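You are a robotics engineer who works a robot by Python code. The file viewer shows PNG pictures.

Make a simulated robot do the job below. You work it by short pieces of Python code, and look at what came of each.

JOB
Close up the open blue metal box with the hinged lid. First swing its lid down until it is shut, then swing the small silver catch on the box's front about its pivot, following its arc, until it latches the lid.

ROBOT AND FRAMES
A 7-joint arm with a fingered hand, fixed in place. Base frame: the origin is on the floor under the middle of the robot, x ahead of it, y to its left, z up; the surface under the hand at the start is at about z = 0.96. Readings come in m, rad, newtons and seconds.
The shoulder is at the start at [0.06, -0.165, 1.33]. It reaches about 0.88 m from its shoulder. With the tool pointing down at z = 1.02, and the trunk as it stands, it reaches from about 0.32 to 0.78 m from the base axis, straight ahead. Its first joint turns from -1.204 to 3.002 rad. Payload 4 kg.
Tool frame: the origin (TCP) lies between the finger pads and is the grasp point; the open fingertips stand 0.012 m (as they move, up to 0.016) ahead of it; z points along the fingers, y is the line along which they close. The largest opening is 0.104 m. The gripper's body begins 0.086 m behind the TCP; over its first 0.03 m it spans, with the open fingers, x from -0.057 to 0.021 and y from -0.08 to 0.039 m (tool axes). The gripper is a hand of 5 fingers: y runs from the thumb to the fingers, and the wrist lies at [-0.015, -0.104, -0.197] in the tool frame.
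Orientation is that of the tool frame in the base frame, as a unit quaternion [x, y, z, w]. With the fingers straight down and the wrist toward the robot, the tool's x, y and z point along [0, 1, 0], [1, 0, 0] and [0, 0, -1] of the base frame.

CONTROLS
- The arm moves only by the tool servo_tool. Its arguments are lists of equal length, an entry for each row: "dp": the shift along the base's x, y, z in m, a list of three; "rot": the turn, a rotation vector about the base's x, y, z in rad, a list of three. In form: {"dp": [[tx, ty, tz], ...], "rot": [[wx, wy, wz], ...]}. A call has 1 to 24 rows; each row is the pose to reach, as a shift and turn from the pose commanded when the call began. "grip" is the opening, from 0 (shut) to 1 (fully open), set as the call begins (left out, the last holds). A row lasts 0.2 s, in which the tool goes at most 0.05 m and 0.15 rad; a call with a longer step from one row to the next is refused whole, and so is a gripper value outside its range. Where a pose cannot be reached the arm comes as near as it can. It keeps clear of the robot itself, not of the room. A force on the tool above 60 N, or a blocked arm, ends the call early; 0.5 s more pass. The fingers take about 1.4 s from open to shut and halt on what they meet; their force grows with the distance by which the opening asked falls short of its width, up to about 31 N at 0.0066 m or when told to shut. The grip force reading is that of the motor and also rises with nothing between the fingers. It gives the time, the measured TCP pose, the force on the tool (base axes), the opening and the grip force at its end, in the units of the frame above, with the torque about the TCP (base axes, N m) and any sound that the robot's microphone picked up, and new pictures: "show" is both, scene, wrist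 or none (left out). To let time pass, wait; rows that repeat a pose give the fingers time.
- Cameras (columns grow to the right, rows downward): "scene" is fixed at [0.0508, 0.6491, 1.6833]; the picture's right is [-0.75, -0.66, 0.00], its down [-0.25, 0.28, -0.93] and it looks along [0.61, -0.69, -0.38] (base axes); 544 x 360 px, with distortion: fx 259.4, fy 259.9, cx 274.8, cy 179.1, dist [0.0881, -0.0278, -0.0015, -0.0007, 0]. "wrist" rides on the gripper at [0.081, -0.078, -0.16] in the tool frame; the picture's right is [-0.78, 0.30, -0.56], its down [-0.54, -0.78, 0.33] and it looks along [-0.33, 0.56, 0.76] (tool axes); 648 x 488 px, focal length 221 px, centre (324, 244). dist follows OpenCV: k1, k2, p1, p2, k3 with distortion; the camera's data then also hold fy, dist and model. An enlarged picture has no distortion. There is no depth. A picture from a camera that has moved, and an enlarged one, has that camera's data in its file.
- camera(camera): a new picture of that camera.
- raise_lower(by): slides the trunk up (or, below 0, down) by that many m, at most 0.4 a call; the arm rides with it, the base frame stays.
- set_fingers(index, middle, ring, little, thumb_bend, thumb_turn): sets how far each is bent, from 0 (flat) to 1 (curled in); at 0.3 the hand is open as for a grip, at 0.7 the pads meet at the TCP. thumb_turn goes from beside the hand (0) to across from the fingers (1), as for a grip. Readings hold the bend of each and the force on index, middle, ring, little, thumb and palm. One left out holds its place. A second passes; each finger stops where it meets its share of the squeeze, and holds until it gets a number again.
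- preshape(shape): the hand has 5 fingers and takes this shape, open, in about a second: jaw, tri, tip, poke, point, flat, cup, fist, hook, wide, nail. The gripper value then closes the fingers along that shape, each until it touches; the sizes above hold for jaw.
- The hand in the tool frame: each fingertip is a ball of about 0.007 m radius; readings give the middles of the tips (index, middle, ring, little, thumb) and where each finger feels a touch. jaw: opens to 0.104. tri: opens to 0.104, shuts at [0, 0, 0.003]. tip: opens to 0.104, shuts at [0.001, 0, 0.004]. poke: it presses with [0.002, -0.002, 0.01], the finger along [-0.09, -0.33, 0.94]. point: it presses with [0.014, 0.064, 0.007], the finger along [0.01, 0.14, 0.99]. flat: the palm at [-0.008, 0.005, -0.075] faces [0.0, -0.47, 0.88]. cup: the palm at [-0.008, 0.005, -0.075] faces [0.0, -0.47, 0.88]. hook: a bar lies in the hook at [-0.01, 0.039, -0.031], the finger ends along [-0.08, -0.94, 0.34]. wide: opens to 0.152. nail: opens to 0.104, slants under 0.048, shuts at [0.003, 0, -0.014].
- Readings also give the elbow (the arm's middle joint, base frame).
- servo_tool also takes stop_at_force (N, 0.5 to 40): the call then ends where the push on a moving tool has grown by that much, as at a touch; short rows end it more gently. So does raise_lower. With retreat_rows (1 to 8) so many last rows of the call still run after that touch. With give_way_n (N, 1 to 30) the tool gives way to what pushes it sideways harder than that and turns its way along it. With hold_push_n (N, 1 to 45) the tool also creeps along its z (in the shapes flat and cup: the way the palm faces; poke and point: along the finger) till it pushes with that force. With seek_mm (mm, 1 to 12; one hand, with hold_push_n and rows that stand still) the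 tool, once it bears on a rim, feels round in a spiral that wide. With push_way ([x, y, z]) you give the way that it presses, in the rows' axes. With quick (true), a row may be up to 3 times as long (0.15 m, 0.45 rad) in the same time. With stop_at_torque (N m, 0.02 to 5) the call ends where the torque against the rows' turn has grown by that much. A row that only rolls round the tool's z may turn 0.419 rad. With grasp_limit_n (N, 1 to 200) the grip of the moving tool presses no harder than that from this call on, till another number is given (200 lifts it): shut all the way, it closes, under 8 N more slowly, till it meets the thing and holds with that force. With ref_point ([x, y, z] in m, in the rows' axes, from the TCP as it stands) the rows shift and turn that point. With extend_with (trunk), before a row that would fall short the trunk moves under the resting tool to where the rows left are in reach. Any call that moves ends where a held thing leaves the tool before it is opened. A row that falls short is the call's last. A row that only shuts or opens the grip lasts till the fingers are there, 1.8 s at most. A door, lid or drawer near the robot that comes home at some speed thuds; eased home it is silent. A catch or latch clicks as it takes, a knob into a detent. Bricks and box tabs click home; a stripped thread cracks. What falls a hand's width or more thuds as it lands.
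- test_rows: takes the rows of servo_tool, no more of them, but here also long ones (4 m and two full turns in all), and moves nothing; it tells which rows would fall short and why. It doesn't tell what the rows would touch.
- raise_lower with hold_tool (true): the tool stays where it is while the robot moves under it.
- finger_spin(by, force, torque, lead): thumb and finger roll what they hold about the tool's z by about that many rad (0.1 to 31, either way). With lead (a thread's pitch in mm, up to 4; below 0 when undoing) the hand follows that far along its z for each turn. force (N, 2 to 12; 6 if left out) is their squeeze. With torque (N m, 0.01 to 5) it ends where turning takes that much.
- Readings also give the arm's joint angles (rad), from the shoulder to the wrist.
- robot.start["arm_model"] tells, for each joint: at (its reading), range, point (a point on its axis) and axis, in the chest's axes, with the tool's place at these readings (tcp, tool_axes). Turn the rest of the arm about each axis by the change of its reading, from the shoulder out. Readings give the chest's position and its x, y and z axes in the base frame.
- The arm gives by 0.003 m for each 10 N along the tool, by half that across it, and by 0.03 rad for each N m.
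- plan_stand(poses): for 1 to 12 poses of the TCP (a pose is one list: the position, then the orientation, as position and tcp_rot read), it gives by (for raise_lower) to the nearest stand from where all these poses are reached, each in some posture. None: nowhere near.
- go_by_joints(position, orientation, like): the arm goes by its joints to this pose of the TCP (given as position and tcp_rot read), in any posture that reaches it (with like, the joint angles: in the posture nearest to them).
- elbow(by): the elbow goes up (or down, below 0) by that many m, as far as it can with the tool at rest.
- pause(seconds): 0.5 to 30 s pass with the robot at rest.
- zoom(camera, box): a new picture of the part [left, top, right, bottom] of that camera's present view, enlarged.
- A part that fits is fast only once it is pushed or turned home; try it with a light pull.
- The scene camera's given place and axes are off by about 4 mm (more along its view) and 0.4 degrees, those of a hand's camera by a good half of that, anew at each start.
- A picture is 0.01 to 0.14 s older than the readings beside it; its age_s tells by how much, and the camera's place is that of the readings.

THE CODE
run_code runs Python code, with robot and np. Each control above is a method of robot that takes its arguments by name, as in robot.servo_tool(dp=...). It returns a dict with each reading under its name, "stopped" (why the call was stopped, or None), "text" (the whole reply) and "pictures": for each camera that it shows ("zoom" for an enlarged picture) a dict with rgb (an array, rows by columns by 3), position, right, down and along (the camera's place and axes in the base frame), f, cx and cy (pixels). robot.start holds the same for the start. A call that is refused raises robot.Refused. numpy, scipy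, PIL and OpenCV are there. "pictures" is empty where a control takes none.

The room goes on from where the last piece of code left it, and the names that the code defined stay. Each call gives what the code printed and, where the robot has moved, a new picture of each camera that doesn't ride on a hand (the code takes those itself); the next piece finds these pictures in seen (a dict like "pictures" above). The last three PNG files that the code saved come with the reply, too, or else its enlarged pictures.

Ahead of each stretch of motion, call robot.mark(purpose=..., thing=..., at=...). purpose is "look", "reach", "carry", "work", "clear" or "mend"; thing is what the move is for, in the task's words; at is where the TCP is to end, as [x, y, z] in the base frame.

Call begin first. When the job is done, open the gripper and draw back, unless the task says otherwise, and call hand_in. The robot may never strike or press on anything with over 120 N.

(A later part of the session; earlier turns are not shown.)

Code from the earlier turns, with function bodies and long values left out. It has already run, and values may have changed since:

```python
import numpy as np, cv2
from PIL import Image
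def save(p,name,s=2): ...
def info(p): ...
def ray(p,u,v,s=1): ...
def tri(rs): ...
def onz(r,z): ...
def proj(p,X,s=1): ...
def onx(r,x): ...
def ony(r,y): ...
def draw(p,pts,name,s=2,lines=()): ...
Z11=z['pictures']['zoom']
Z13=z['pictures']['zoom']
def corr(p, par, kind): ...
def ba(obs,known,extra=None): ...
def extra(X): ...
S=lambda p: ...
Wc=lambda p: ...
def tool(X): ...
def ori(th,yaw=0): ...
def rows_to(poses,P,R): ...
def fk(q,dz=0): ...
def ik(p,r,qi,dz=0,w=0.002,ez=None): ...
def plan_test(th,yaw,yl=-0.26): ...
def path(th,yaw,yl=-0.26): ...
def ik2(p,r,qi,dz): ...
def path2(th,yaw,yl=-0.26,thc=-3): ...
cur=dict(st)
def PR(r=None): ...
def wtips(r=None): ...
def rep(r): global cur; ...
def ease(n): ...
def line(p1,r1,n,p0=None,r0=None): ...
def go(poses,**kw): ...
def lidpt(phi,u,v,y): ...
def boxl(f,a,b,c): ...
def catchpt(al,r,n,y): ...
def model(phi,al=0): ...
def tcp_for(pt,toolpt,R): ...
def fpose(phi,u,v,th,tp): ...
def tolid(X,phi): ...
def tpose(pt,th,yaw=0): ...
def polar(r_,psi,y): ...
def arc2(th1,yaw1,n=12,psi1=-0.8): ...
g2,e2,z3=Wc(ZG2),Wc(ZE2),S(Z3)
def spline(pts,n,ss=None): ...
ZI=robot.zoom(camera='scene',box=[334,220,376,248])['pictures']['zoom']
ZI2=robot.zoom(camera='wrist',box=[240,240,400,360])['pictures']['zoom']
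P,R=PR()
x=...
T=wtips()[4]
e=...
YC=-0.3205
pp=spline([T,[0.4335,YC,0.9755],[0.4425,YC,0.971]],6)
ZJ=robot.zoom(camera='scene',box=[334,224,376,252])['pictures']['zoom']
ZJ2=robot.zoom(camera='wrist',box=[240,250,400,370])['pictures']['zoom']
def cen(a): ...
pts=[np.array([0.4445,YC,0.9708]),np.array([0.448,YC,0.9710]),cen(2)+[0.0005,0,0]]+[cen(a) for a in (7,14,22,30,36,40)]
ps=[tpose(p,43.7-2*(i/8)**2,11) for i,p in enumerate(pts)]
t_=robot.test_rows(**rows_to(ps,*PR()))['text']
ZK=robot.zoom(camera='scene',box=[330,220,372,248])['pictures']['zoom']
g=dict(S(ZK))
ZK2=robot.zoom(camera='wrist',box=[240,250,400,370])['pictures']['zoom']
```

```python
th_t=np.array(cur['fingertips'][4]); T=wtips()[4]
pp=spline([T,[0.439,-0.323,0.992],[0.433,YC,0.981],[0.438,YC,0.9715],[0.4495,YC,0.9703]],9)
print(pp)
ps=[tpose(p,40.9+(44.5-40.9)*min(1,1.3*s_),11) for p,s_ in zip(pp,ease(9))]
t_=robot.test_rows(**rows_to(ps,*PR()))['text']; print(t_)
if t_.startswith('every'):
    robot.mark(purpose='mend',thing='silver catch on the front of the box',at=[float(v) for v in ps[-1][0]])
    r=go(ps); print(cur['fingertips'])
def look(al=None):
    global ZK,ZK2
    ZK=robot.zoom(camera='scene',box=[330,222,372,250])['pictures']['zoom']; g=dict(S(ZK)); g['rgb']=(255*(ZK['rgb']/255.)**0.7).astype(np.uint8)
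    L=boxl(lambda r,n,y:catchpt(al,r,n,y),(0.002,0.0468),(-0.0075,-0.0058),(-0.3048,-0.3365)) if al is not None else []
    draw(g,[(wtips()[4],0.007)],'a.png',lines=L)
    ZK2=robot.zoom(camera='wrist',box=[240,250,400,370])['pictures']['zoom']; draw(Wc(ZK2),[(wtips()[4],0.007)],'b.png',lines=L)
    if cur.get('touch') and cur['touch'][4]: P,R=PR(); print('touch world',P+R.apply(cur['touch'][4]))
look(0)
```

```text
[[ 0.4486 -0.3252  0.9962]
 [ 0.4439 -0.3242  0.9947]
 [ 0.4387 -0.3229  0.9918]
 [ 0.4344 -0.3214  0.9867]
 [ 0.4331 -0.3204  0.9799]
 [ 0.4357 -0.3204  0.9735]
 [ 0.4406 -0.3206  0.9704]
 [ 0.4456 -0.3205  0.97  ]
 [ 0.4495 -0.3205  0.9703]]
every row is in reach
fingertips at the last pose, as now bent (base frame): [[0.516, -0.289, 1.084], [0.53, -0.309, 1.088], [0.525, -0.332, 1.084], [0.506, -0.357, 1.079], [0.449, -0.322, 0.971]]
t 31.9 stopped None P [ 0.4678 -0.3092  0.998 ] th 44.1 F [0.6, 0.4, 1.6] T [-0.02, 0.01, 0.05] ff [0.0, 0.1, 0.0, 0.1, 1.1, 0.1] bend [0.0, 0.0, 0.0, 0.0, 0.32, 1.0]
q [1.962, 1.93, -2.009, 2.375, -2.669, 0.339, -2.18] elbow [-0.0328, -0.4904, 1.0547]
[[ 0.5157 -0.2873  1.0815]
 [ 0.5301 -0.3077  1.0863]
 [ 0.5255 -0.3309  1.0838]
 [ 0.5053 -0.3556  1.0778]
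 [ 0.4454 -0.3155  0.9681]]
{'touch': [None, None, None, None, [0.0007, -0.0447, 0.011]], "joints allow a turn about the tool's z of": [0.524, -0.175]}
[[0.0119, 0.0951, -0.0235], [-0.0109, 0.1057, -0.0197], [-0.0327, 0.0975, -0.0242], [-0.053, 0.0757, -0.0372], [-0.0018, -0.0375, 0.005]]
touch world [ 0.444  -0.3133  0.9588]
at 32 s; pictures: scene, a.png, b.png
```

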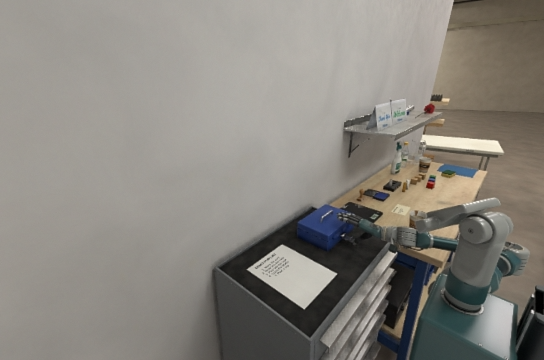

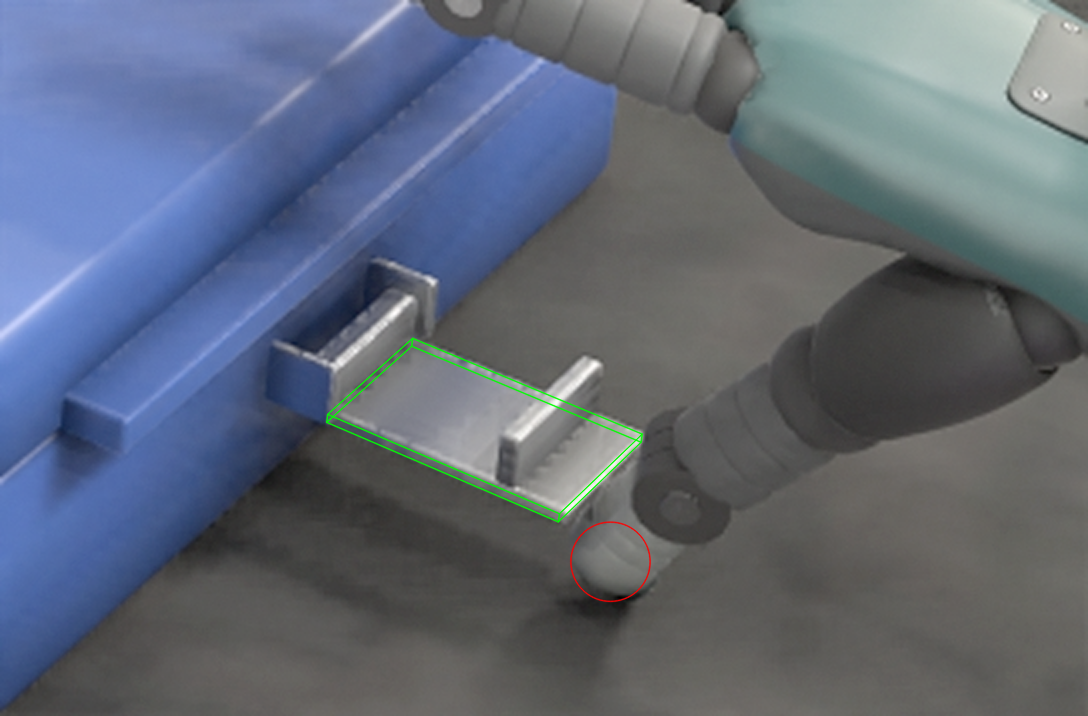

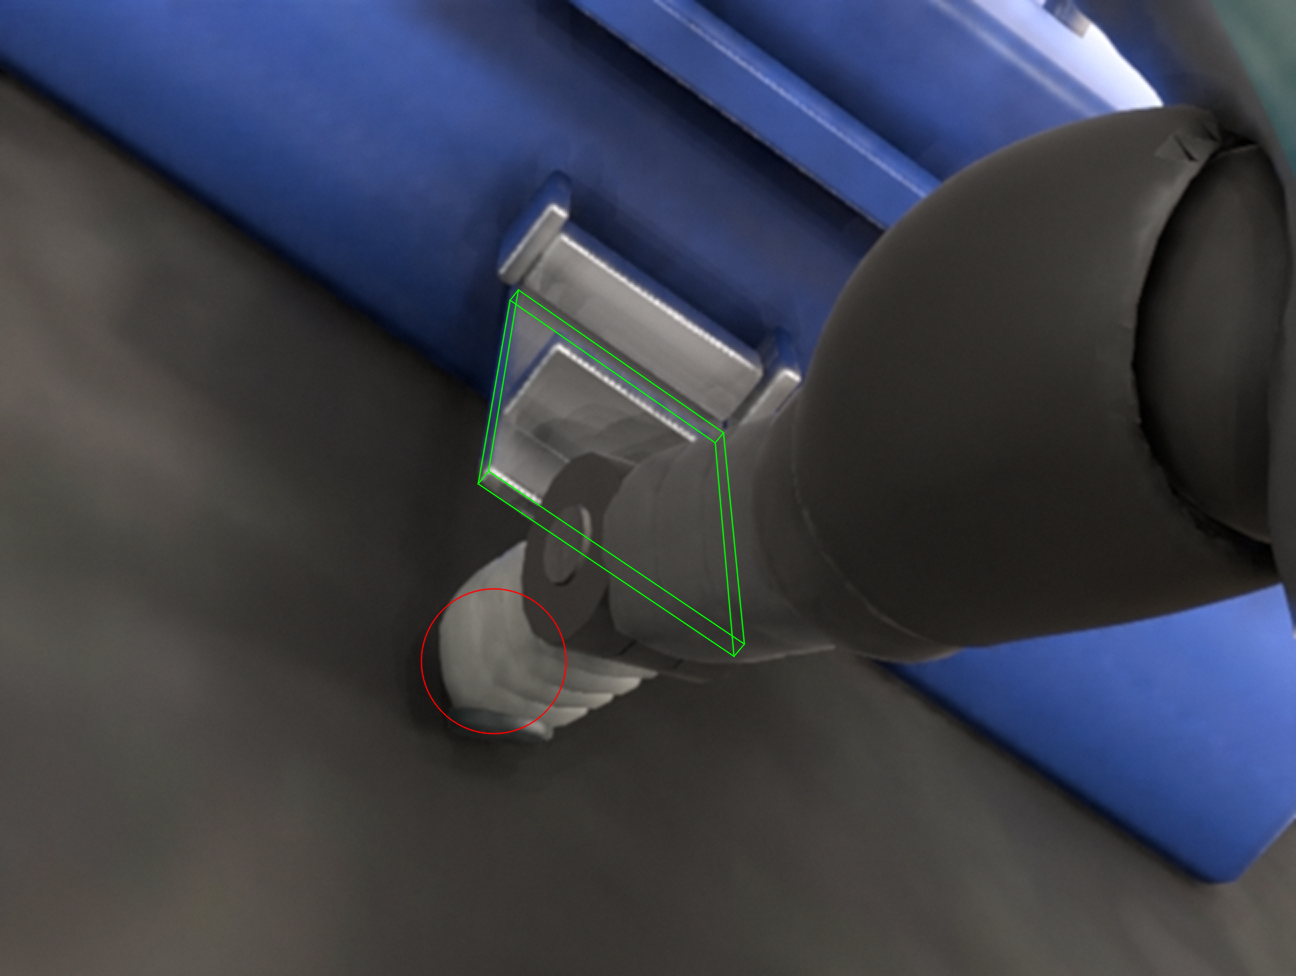

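```python
P,R=PR()
x,e=tri([ray(S(ZK),680,508,2),ray(Wc(ZK2),567,543,2)]); print('IP',x,e,R.inv().apply(x-P))
x,e=tri([ray(S(ZK),612,560,2),ray(Wc(ZK2),510,640,2)]); print('tip',x,e,R.inv().apply(x-P))
ps=[(P+np.array(d),R) for d in ([0.0025,-0.0005,0.0003],[0.005,-0.001,0.001],[0.0063,-0.0015,0.004],[0.0068,-0.002,0.008],[0.007,-0.002,0.011])]
robot.mark(purpose='work',thing='silver catch on the front of the box',at=[0.506,-0.312,1.053])
r=go(ps); print(cur['fingertips']); look(10)
```

```text
IP [ 0.4318 -0.3094  0.9891] [np.float64(4.375028968269846e-05), np.float64(4.375028968282509e-05)] [ 0.0068 -0.0314 -0.0185]
tip [ 0.445  -0.315   0.9701] [np.float64(0.0010066140684119823), np.float64(0.0010066140684118826)] [-0.0012 -0.0363  0.0033]
t 33.4 stopped None P [ 0.4751 -0.3126  1.0106] th 44.2 F [-2.4, -1.0, 0.1] T [0.01, 0.02, -0.01] ff [0.1, 0.1, 0.0, 0.0, 1.5, 0.1] bend [0.0, 0.0, 0.0, 0.0, 0.32, 1.0]
q [1.955, 1.906, -1.957, 2.358, -2.58, 0.354, -2.231] elbow [-0.0268, -0.492, 1.0558]
[[ 0.5228 -0.291   1.0943]
 [ 0.5372 -0.3114  1.099 ]
 [ 0.5326 -0.3346  1.0965]
 [ 0.5123 -0.3592  1.0903]
 [ 0.447  -0.3147  0.9776]]
{'touch': [None, None, None, None, [0.0023, -0.0347, 0.0005]], "joints allow a turn about the tool's z of": [0.698, -0.175]}
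[[0.0119, 0.0951, -0.0235], [-0.0109, 0.1057, -0.0197], [-0.0327, 0.0975, -0.0242], [-0.053, 0.0757, -0.0372], [0.0034, -0.0431, 0.0037]]
touch world [ 0.4508 -0.315   0.9858]
at 33 s; pictures: scene, a.png, b.png
```

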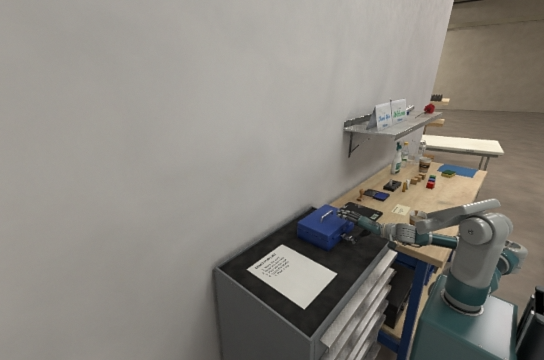

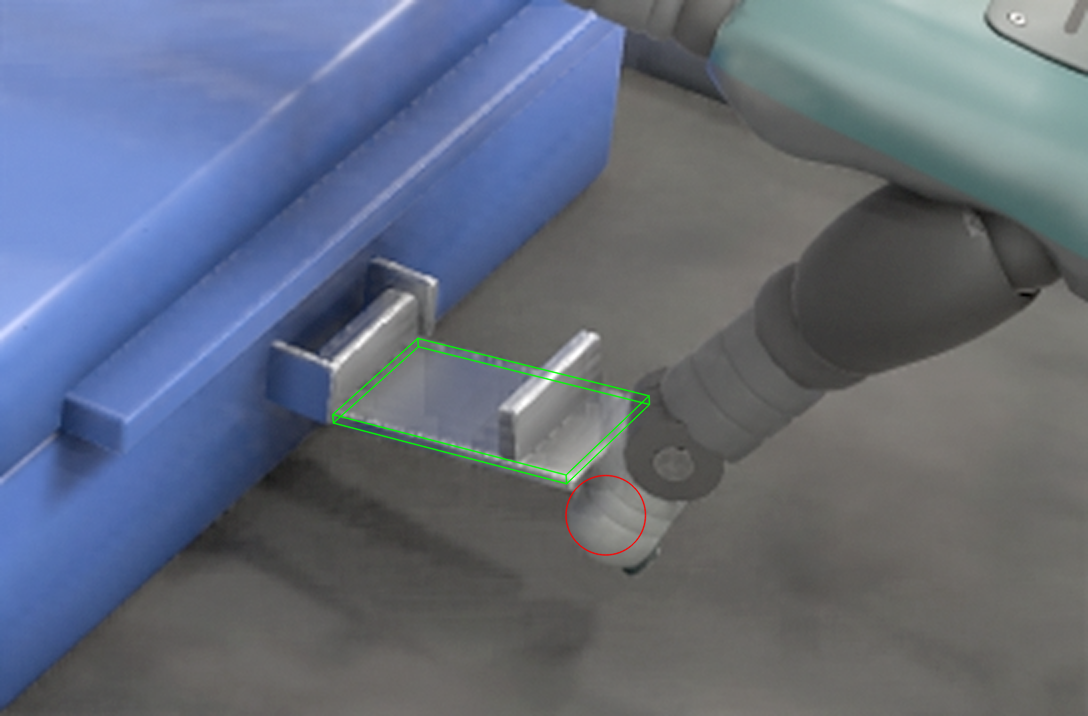

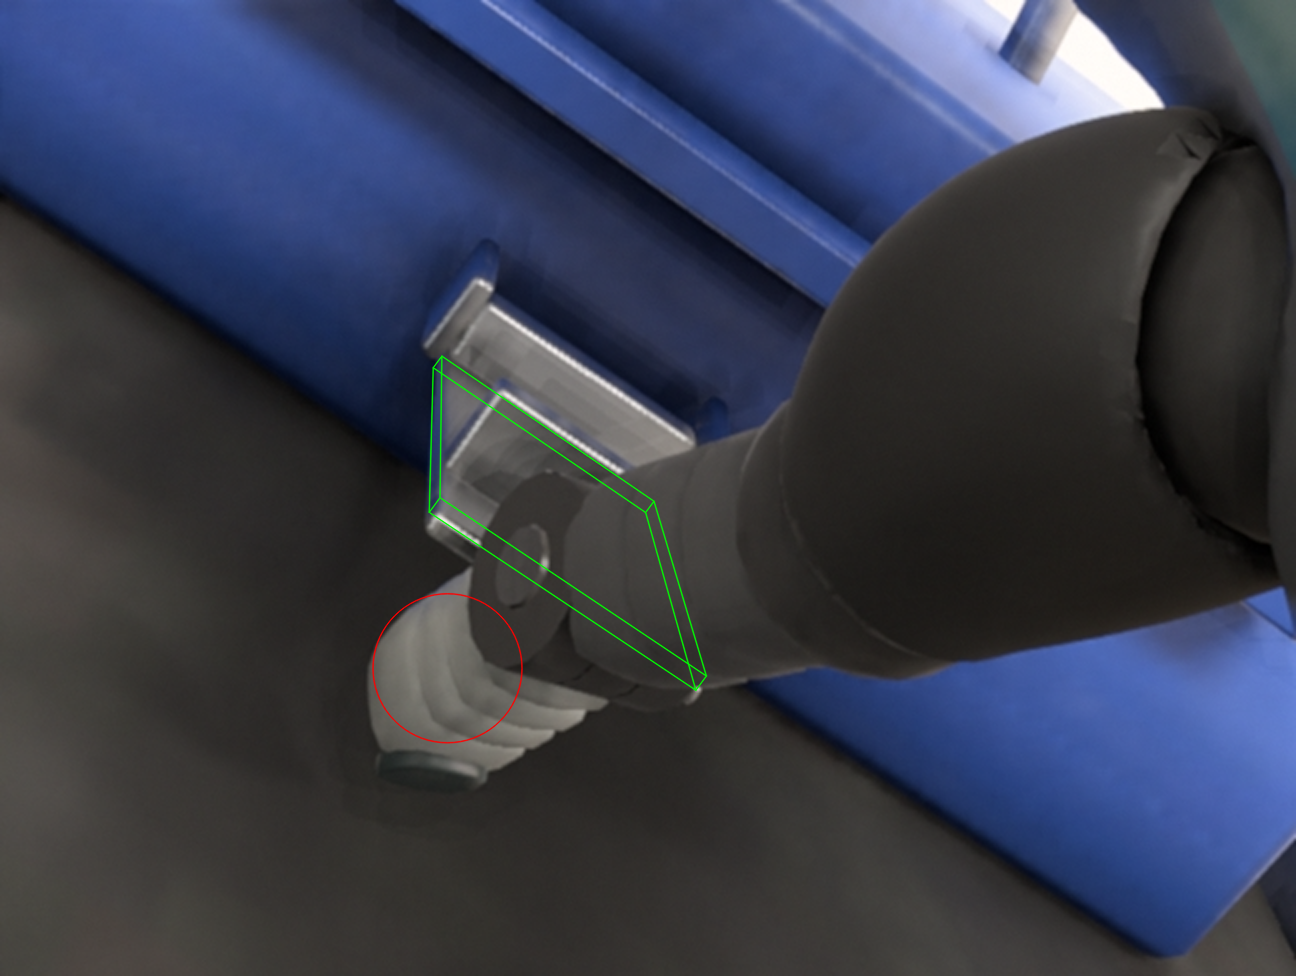

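```python
P,R=PR()
def edge(a): return catchpt(a,0.0468,-0.0075,0)
als=[13,19,26,33,41,49,56,61,64]
ps=[]
for a in als:
    k=np.clip((a-15)/40,0,1); f=np.radians(a)
    inward=np.array([np.cos(f),0,-np.sin(f)])*0.003*k
    ps.append((P+edge(a)-edge(8.5)+inward+[0,-0.003*k,0],R))
print(robot.test_rows(**rows_to(ps,*PR()))['text'])
r=go(ps); print(cur['fingertips']); look(62)
```

```text
every row is in reach
fingertips at the last pose, as now bent (base frame): [[0.545, -0.294, 1.131], [0.559, -0.314, 1.135], [0.554, -0.337, 1.132], [0.534, -0.362, 1.126], [0.469, -0.317, 1.014]]
t 35.7 stopped None P [ 0.4969 -0.3151  1.0461] th 44.1 F [-1.0, 0.9, 0.5] T [0.0, 0.03, 0.02] ff [0.1, 0.0, 0.1, 0.0, 0.5, 0.1] bend [0.0, 0.0, 0.0, 0.0, 0.32, 1.0]
q [1.888, 1.817, -1.785, 2.3, -2.409, 0.4, -2.3] elbow [-0.0018, -0.4972, 1.0759]
[[ 0.5448 -0.2936  1.1297]
 [ 0.5592 -0.314   1.1344]
 [ 0.5545 -0.3371  1.1319]
 [ 0.5342 -0.3617  1.1258]
 [ 0.4629 -0.3197  1.0085]]
{'touch': [None, None, None, None, [-0.0001, -0.0389, -0.006]], "joints allow a turn about the tool's z of": [5.76, 0.0]}
[[0.0119, 0.0951, -0.0235], [-0.0109, 0.1057, -0.0197], [-0.0327, 0.0975, -0.0242], [-0.053, 0.0757, -0.0372], [0.002, -0.0508, 0.0027]]
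touch world [ 0.4656 -0.3213  1.023 ]
at 36 s; pictures: scene, a.png, b.png
```

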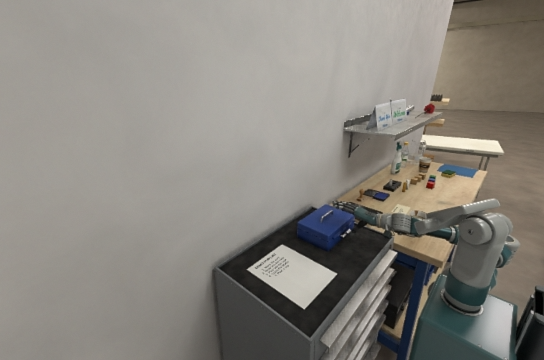

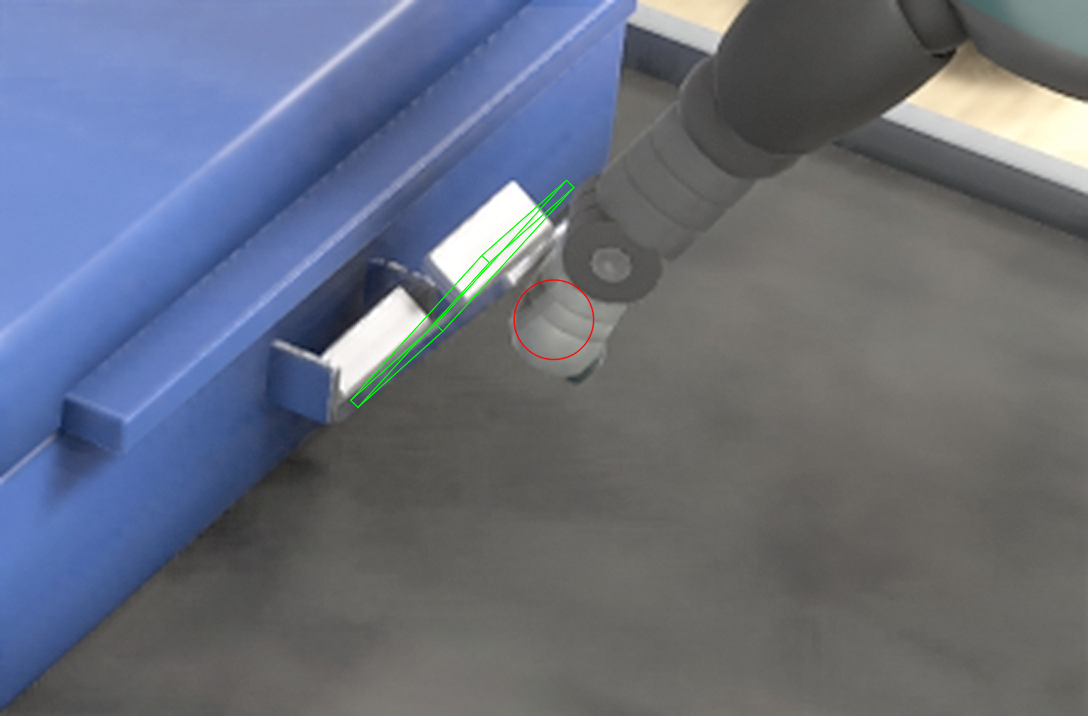

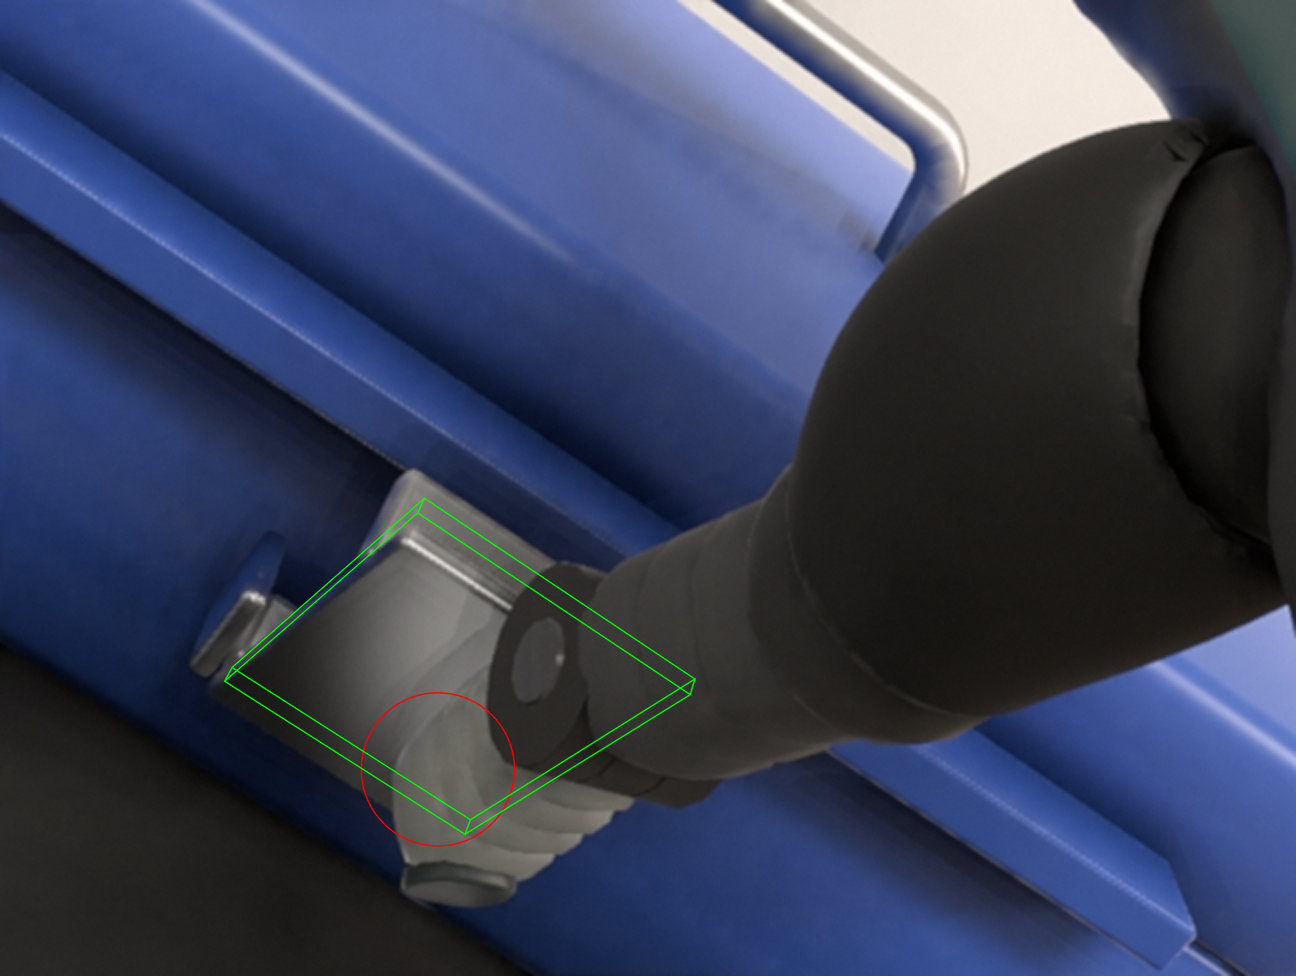

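```python
P,R=PR()
ps=[(P+np.array([dx,0,dz_]),R) for dx,dz_ in ((0.003,0.004),(0.008,0.0095),(0.0135,0.0145),(0.0185,0.018),(0.0225,0.020),(0.025,0.0208),(0.0265,0.021))]
robot.mark(purpose='work',thing='silver catch on the front of the box',at=[float(v) for v in ps[-1][0]])
r=go(ps); print(cur['fingertips']); look(90)
ZL=robot.zoom(camera='scene',box=[332,222,356,240])['pictures']['zoom']; g=dict(ZL); g['rgb']=(255*(ZL['rgb']/255.)**0.7).astype(np.uint8); save(g,'c.png')
```

```text
t 37.7 stopped None P [ 0.5217 -0.3163  1.0665] th 44.0 F [-1.4, -0.9, -0.2] T [0.01, 0.05, 0.01] ff [0.1, 0.1, 0.0, 0.1, 1.1, 0.1] bend [0.0, 0.0, 0.0, 0.0, 0.32, 1.0]
q [1.88, 1.723, -1.721, 2.225, -2.337, 0.435, -2.323] elbow [0.0307, -0.5042, 1.0856]
[[ 0.5698 -0.2946  1.1499]
 [ 0.5842 -0.315   1.1546]
 [ 0.5796 -0.3382  1.1521]
 [ 0.5593 -0.3628  1.1462]
 [ 0.4837 -0.3248  1.026 ]]
{'touch': [None, None, None, None, [-0.0029, -0.051, 0.0061]], "joints allow a turn about the tool's z of": [5.76, 0.0], 'heard': 'click'}
[[0.0119, 0.0951, -0.0235], [-0.0109, 0.1057, -0.0197], [-0.0327, 0.0975, -0.0242], [-0.053, 0.0757, -0.0372], [-0.001, -0.0561, 0.0016]]
touch world [ 0.4908 -0.3254  1.0264]
at 38 s; pictures: scene, a.png, b.png, c.png
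```

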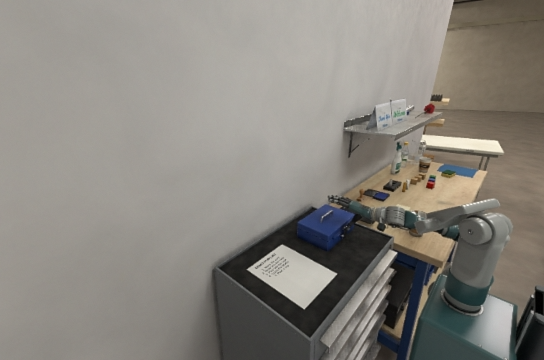

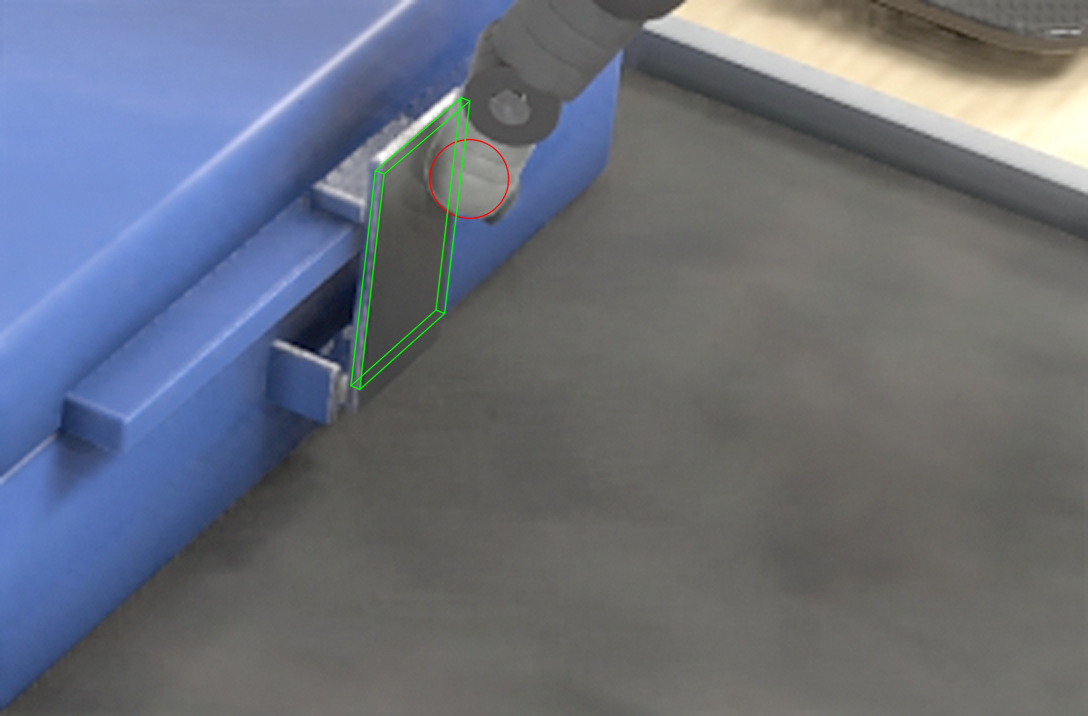

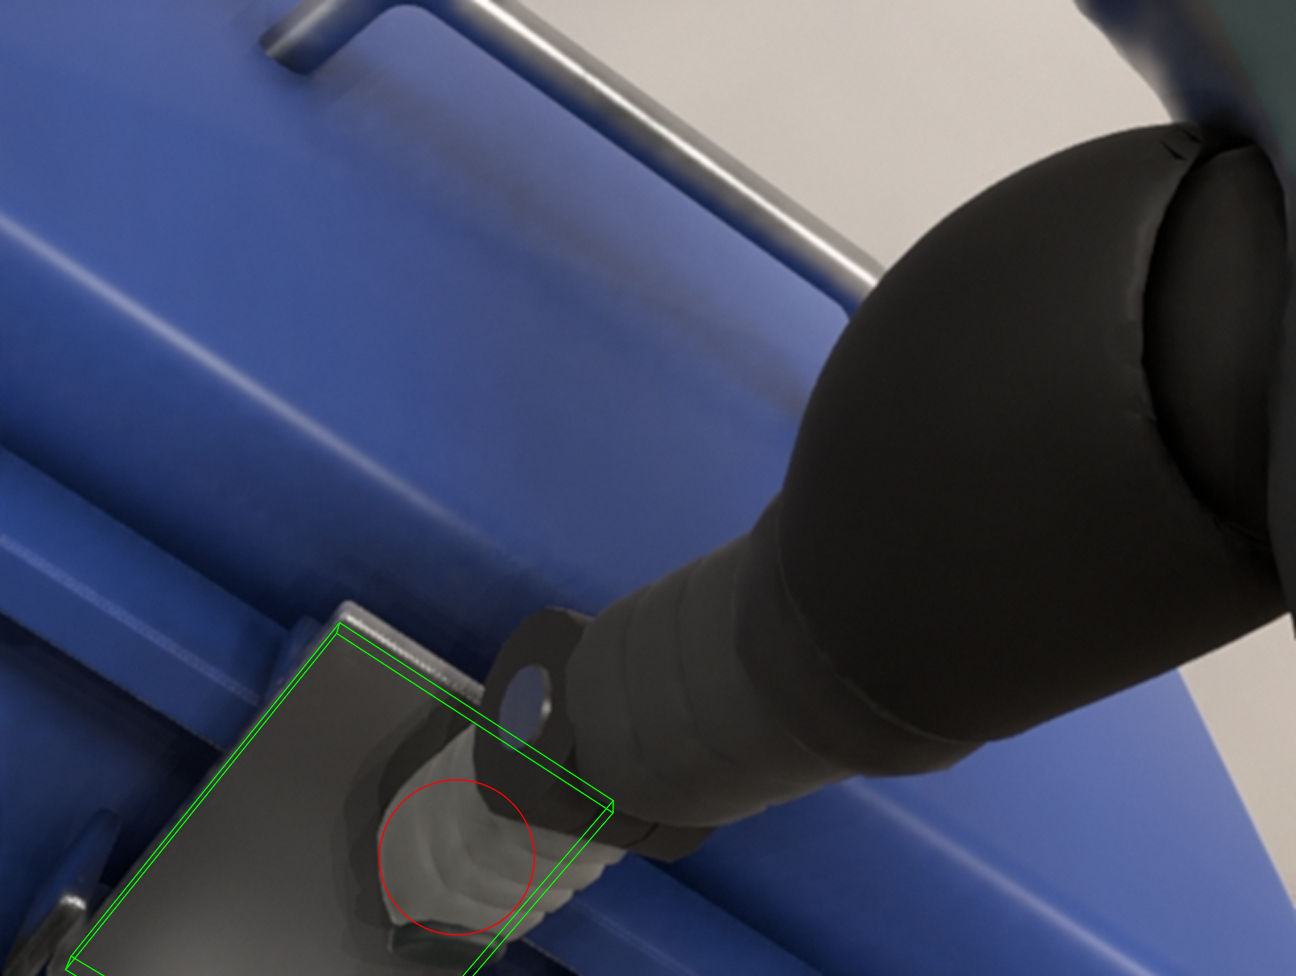

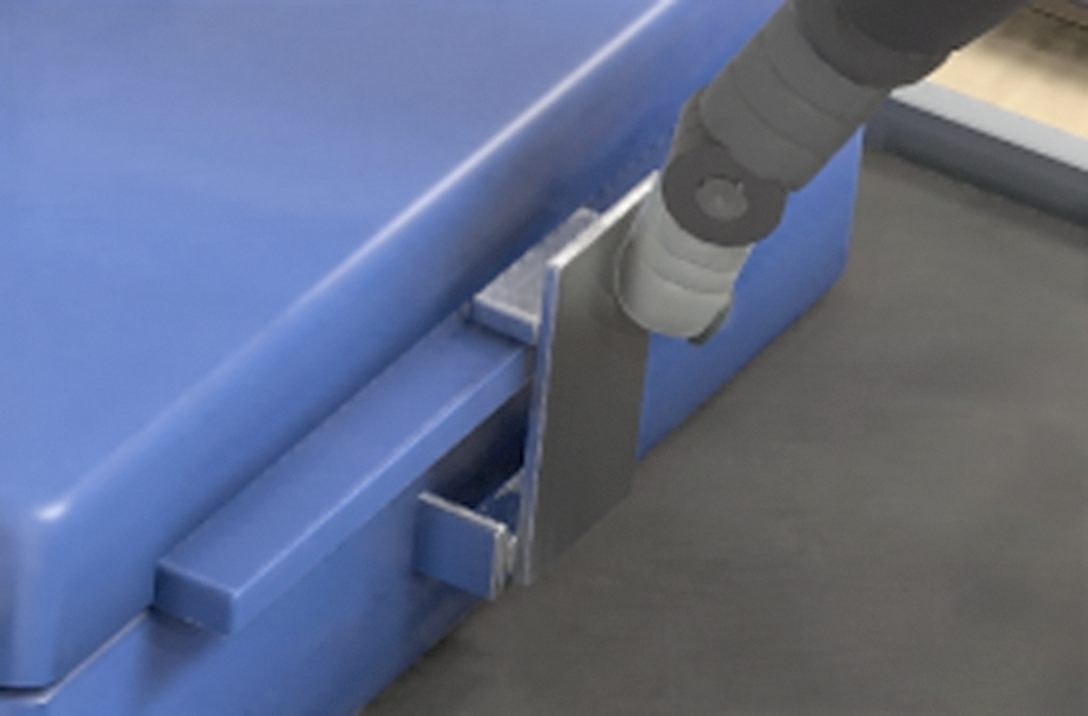

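```python
P,R=PR()
end=np.array([0.465,-0.316,1.17])
ps1=[(P+np.array(d),R) for d in ([-0.006,0,0.001],[-0.017,0,0.006],[-0.028,0,0.016])]
ps2=line(end,ori(30,8),6,p0=ps1[-1][0],r0=R)
t_=robot.test_rows(**rows_to(ps1+ps2,*PR()))['text']; print(t_)
if t_.startswith('every'):
    robot.mark(purpose='clear',thing='blue metal box',at=[float(v) for v in end])
    r=go(ps1)
    r=go(line(end,ori(30,8),7),grip=1.0)
ZM=robot.zoom(camera='scene',box=[292,200,376,256])['pictures']['zoom']; save(ZM,'a.png')
ZL2=robot.zoom(camera='scene',box=[332,222,356,240])['pictures']['zoom']; g=dict(ZL2); g['rgb']=(255*(ZL2['rgb']/255.)**0.7).astype(np.uint8); save(g,'b.png')
ZN=robot.zoom(camera='wrist',box=[140,250,420,460])['pictures']['zoom']; draw(Wc(ZN),[],'c.png',lines=boxl(lambda r,n,y:catchpt(90,r,n,y),(0.002,0.0468),(-0.0075,-0.0058),(-0.3048,-0.3365)))
print(cur['opening'],cur['shape'])
```

```text
every row is in reach
fingertips at the last pose, as now bent (base frame): [[0.535, -0.294, 1.24], [0.549, -0.314, 1.242], [0.542, -0.337, 1.241], [0.521, -0.362, 1.241], [0.42, -0.323, 1.141]]
t 38.7 stopped None P [ 0.495  -0.3157  1.0834] th 44.2 F [0.6, 0.0, -0.4] T [-0.07, 0.02, -0.01] ff [0.0, 0.0, 0.1, 0.0, 0.0, 0.0] bend [0.0, 0.0, 0.0, 0.0, 0.32, 1.0]
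q [1.864, 1.799, -1.63, 2.292, -2.197, 0.475, -2.431] elbow [0.0054, -0.4991, 1.0838]
[[ 0.5427 -0.294   1.167 ]
 [ 0.5571 -0.3144  1.1718]
 [ 0.5526 -0.3376  1.1693]
 [ 0.5323 -0.3623  1.1632]
 [ 0.4616 -0.3323  1.0447]]
{"joints allow a turn about the tool's z of": [5.76, 0.0]}
t 41.3 stopped None P [ 0.466  -0.3157  1.1705] th 29.6 F [-0.2, -0.1, -0.3] T [-0.03, 0.02, 0.0] ff [0.0, 0.0, 0.0, 0.1, 0.0, 0.0] bend [0.31, 0.3, 0.3, 0.3, 0.34, 0.97]
q [1.962, 1.607, -1.251, 2.164, -1.698, 1.112, -2.639] elbow [0.0667, -0.5055, 1.1075]
[[ 0.5172 -0.3023  1.1988]
 [ 0.5197 -0.3196  1.1967]
 [ 0.5209 -0.3348  1.1998]
 [ 0.5115 -0.3531  1.2154]
 [ 0.4162 -0.3228  1.1384]]
{"joints allow a turn about the tool's z of": [5.76, -0.175]}
0.096 jaw
at 42 s; pictures: scene, a.png, b.png, c.png
```

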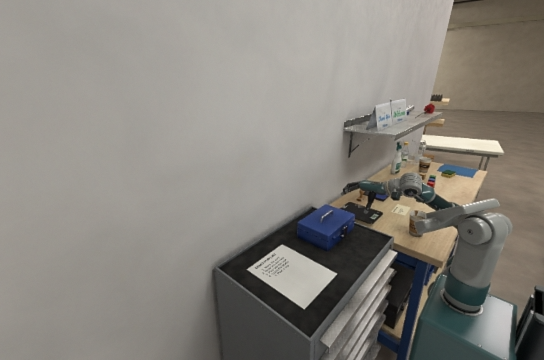

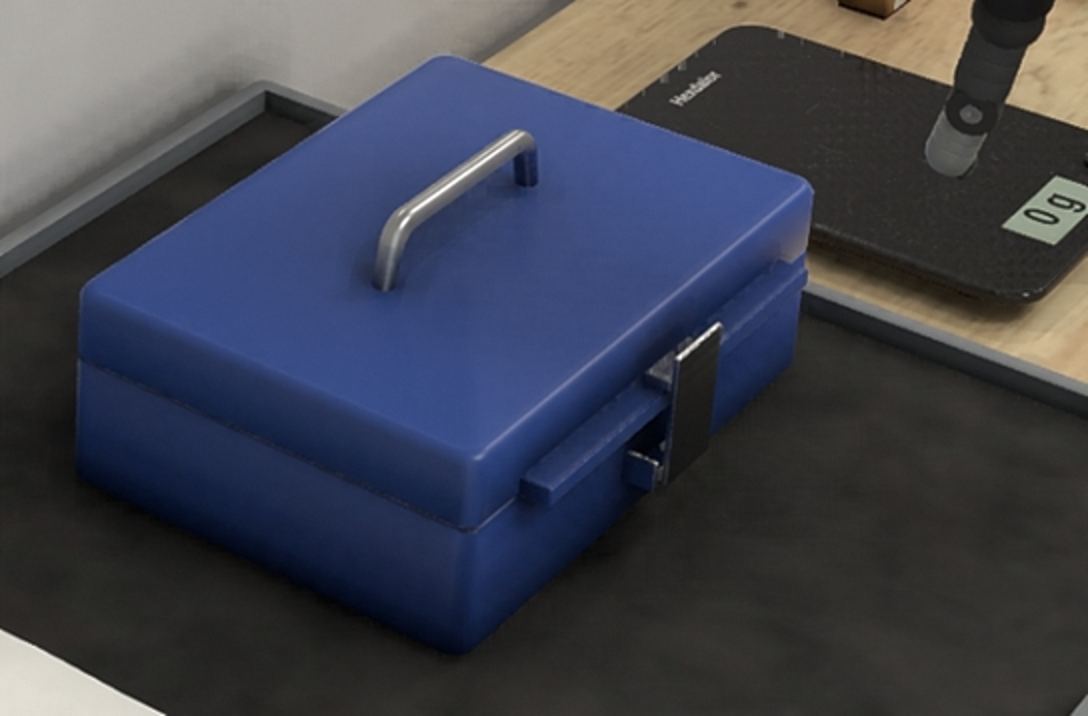

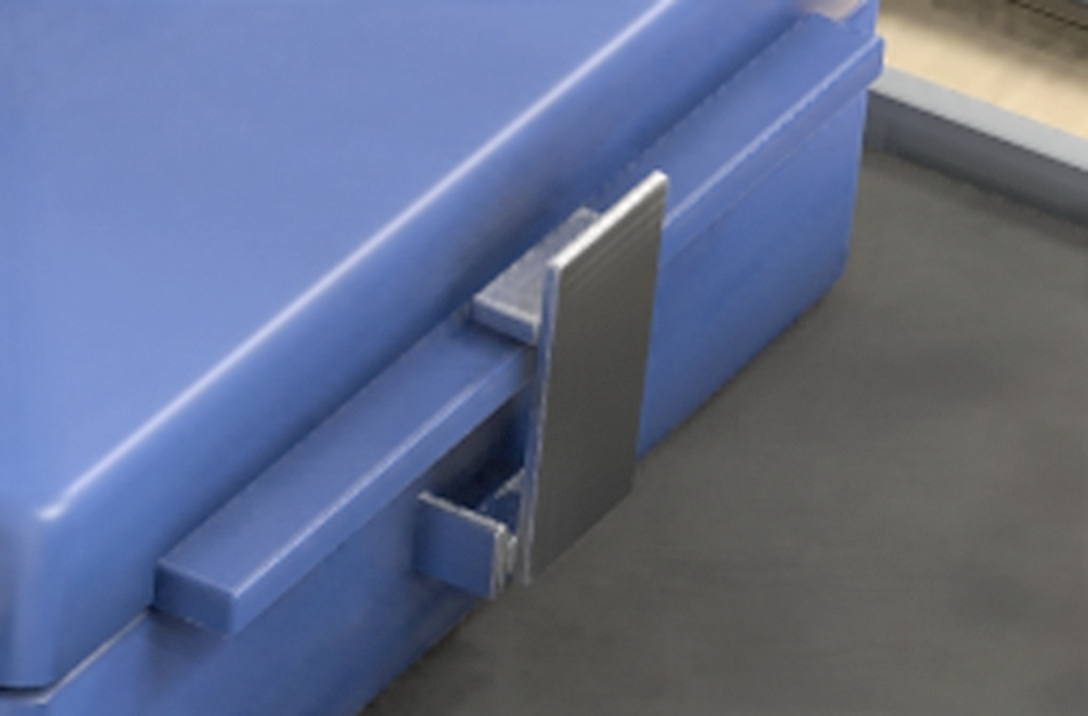

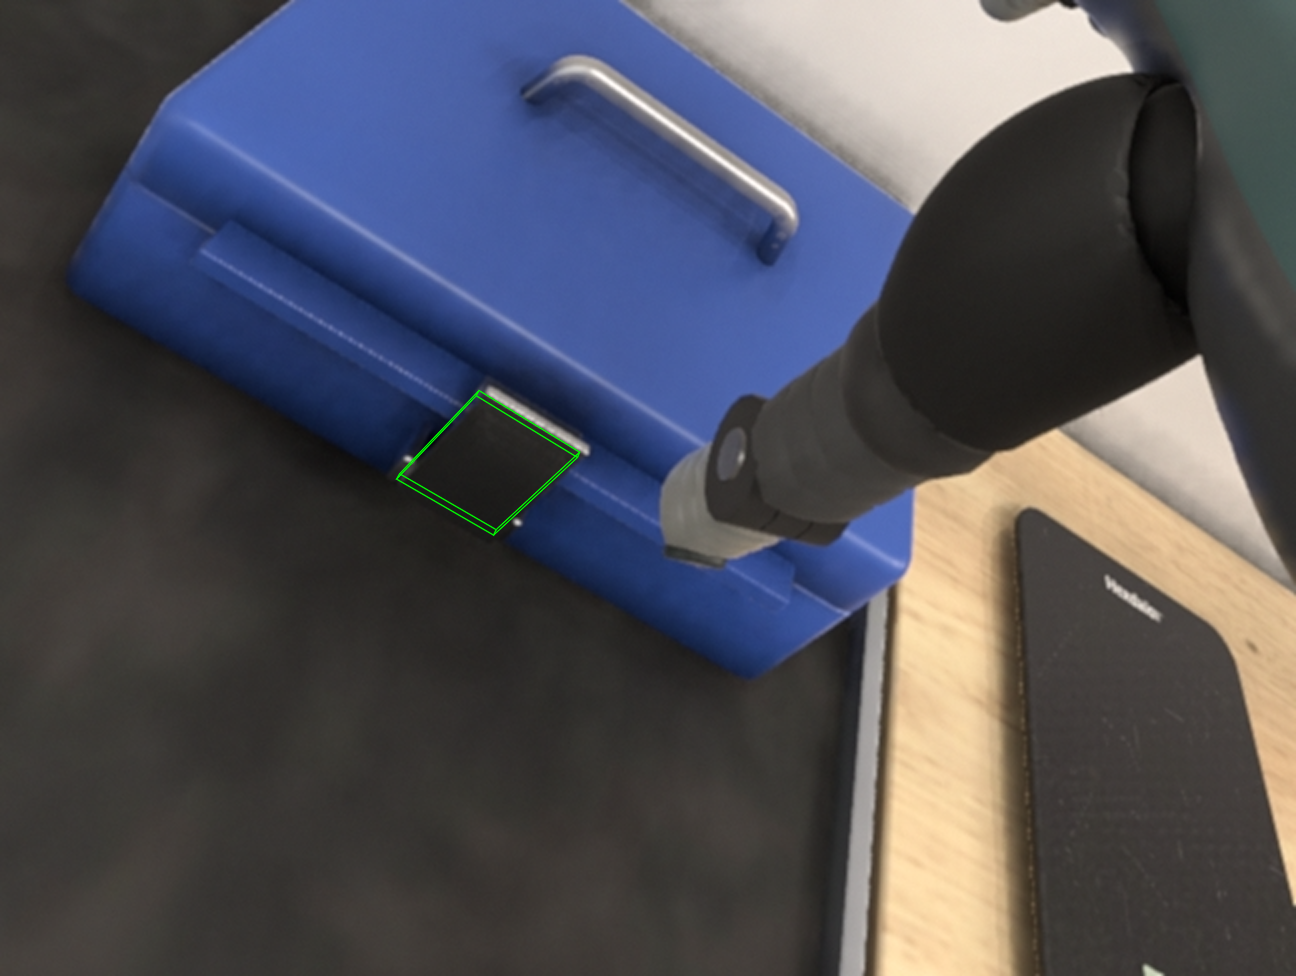

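```python
l2=S(ZL2)
a=ony(ray(l2,555,266,2),-0.3045); b=ony(ray(l2,529,583,2),-0.3045); print(a,b,'lean deg',np.degrees(np.arctan2(a[0]-b[0],a[2]-b[2])))
print('tooth inner end',ony(ray(l2,472,318,2),-0.3045),'lip tip',ony(ray(l2,236,597,2),-0.2262),'lip root',ony(ray(l2,160,566,2),-0.2262))
Zs=robot.zoom(camera='scene',box=[345,195,435,255])['pictures']['zoom']; Zp=robot.zoom(camera='scene',box=[208,236,344,326])['pictures']['zoom']
Image.fromarray(np.vstack([np.hstack([Z13['rgb'],Zs['rgb']]),np.hstack([Z11['rgb'],Zp['rgb']])])).save('a.png')
```

```text
[ 0.4916 -0.3045  1.036 ] [ 0.4902 -0.3045  0.9846] lean deg 1.6208591060599273
tooth inner end [ 0.503  -0.3045  1.0227] lip tip [ 0.495  -0.2262  1.0207] lip root [ 0.5064 -0.2262  1.0204]
at 44 s; pictures: a.png
```

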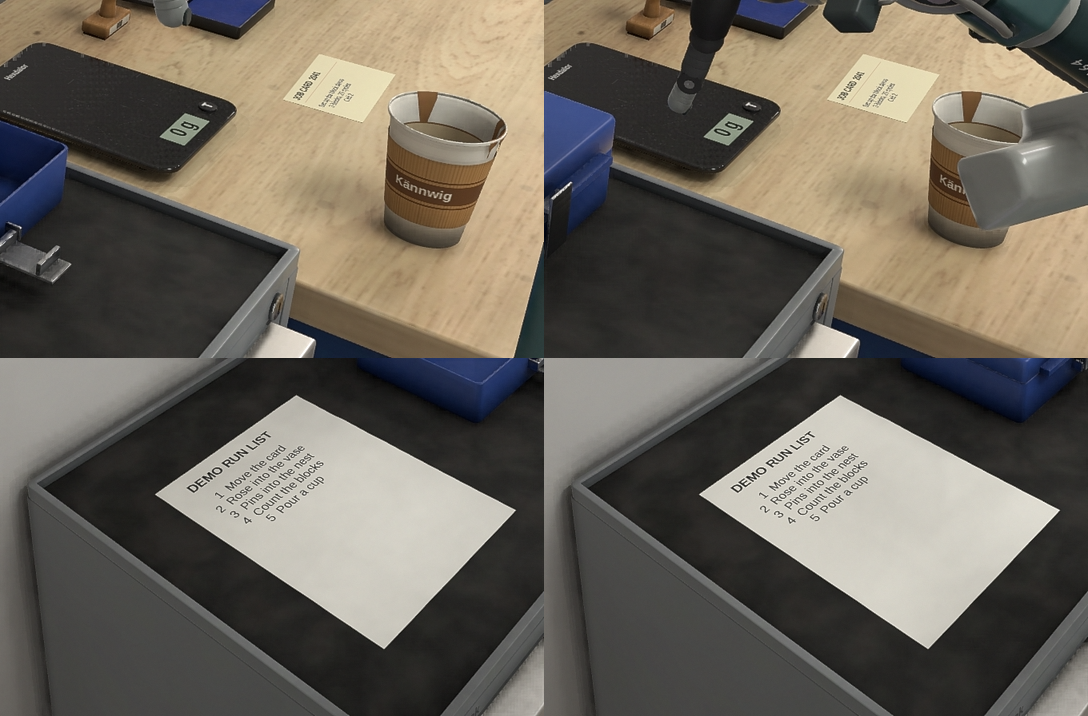

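Request:
hand_in()

```text
Handed in.
```

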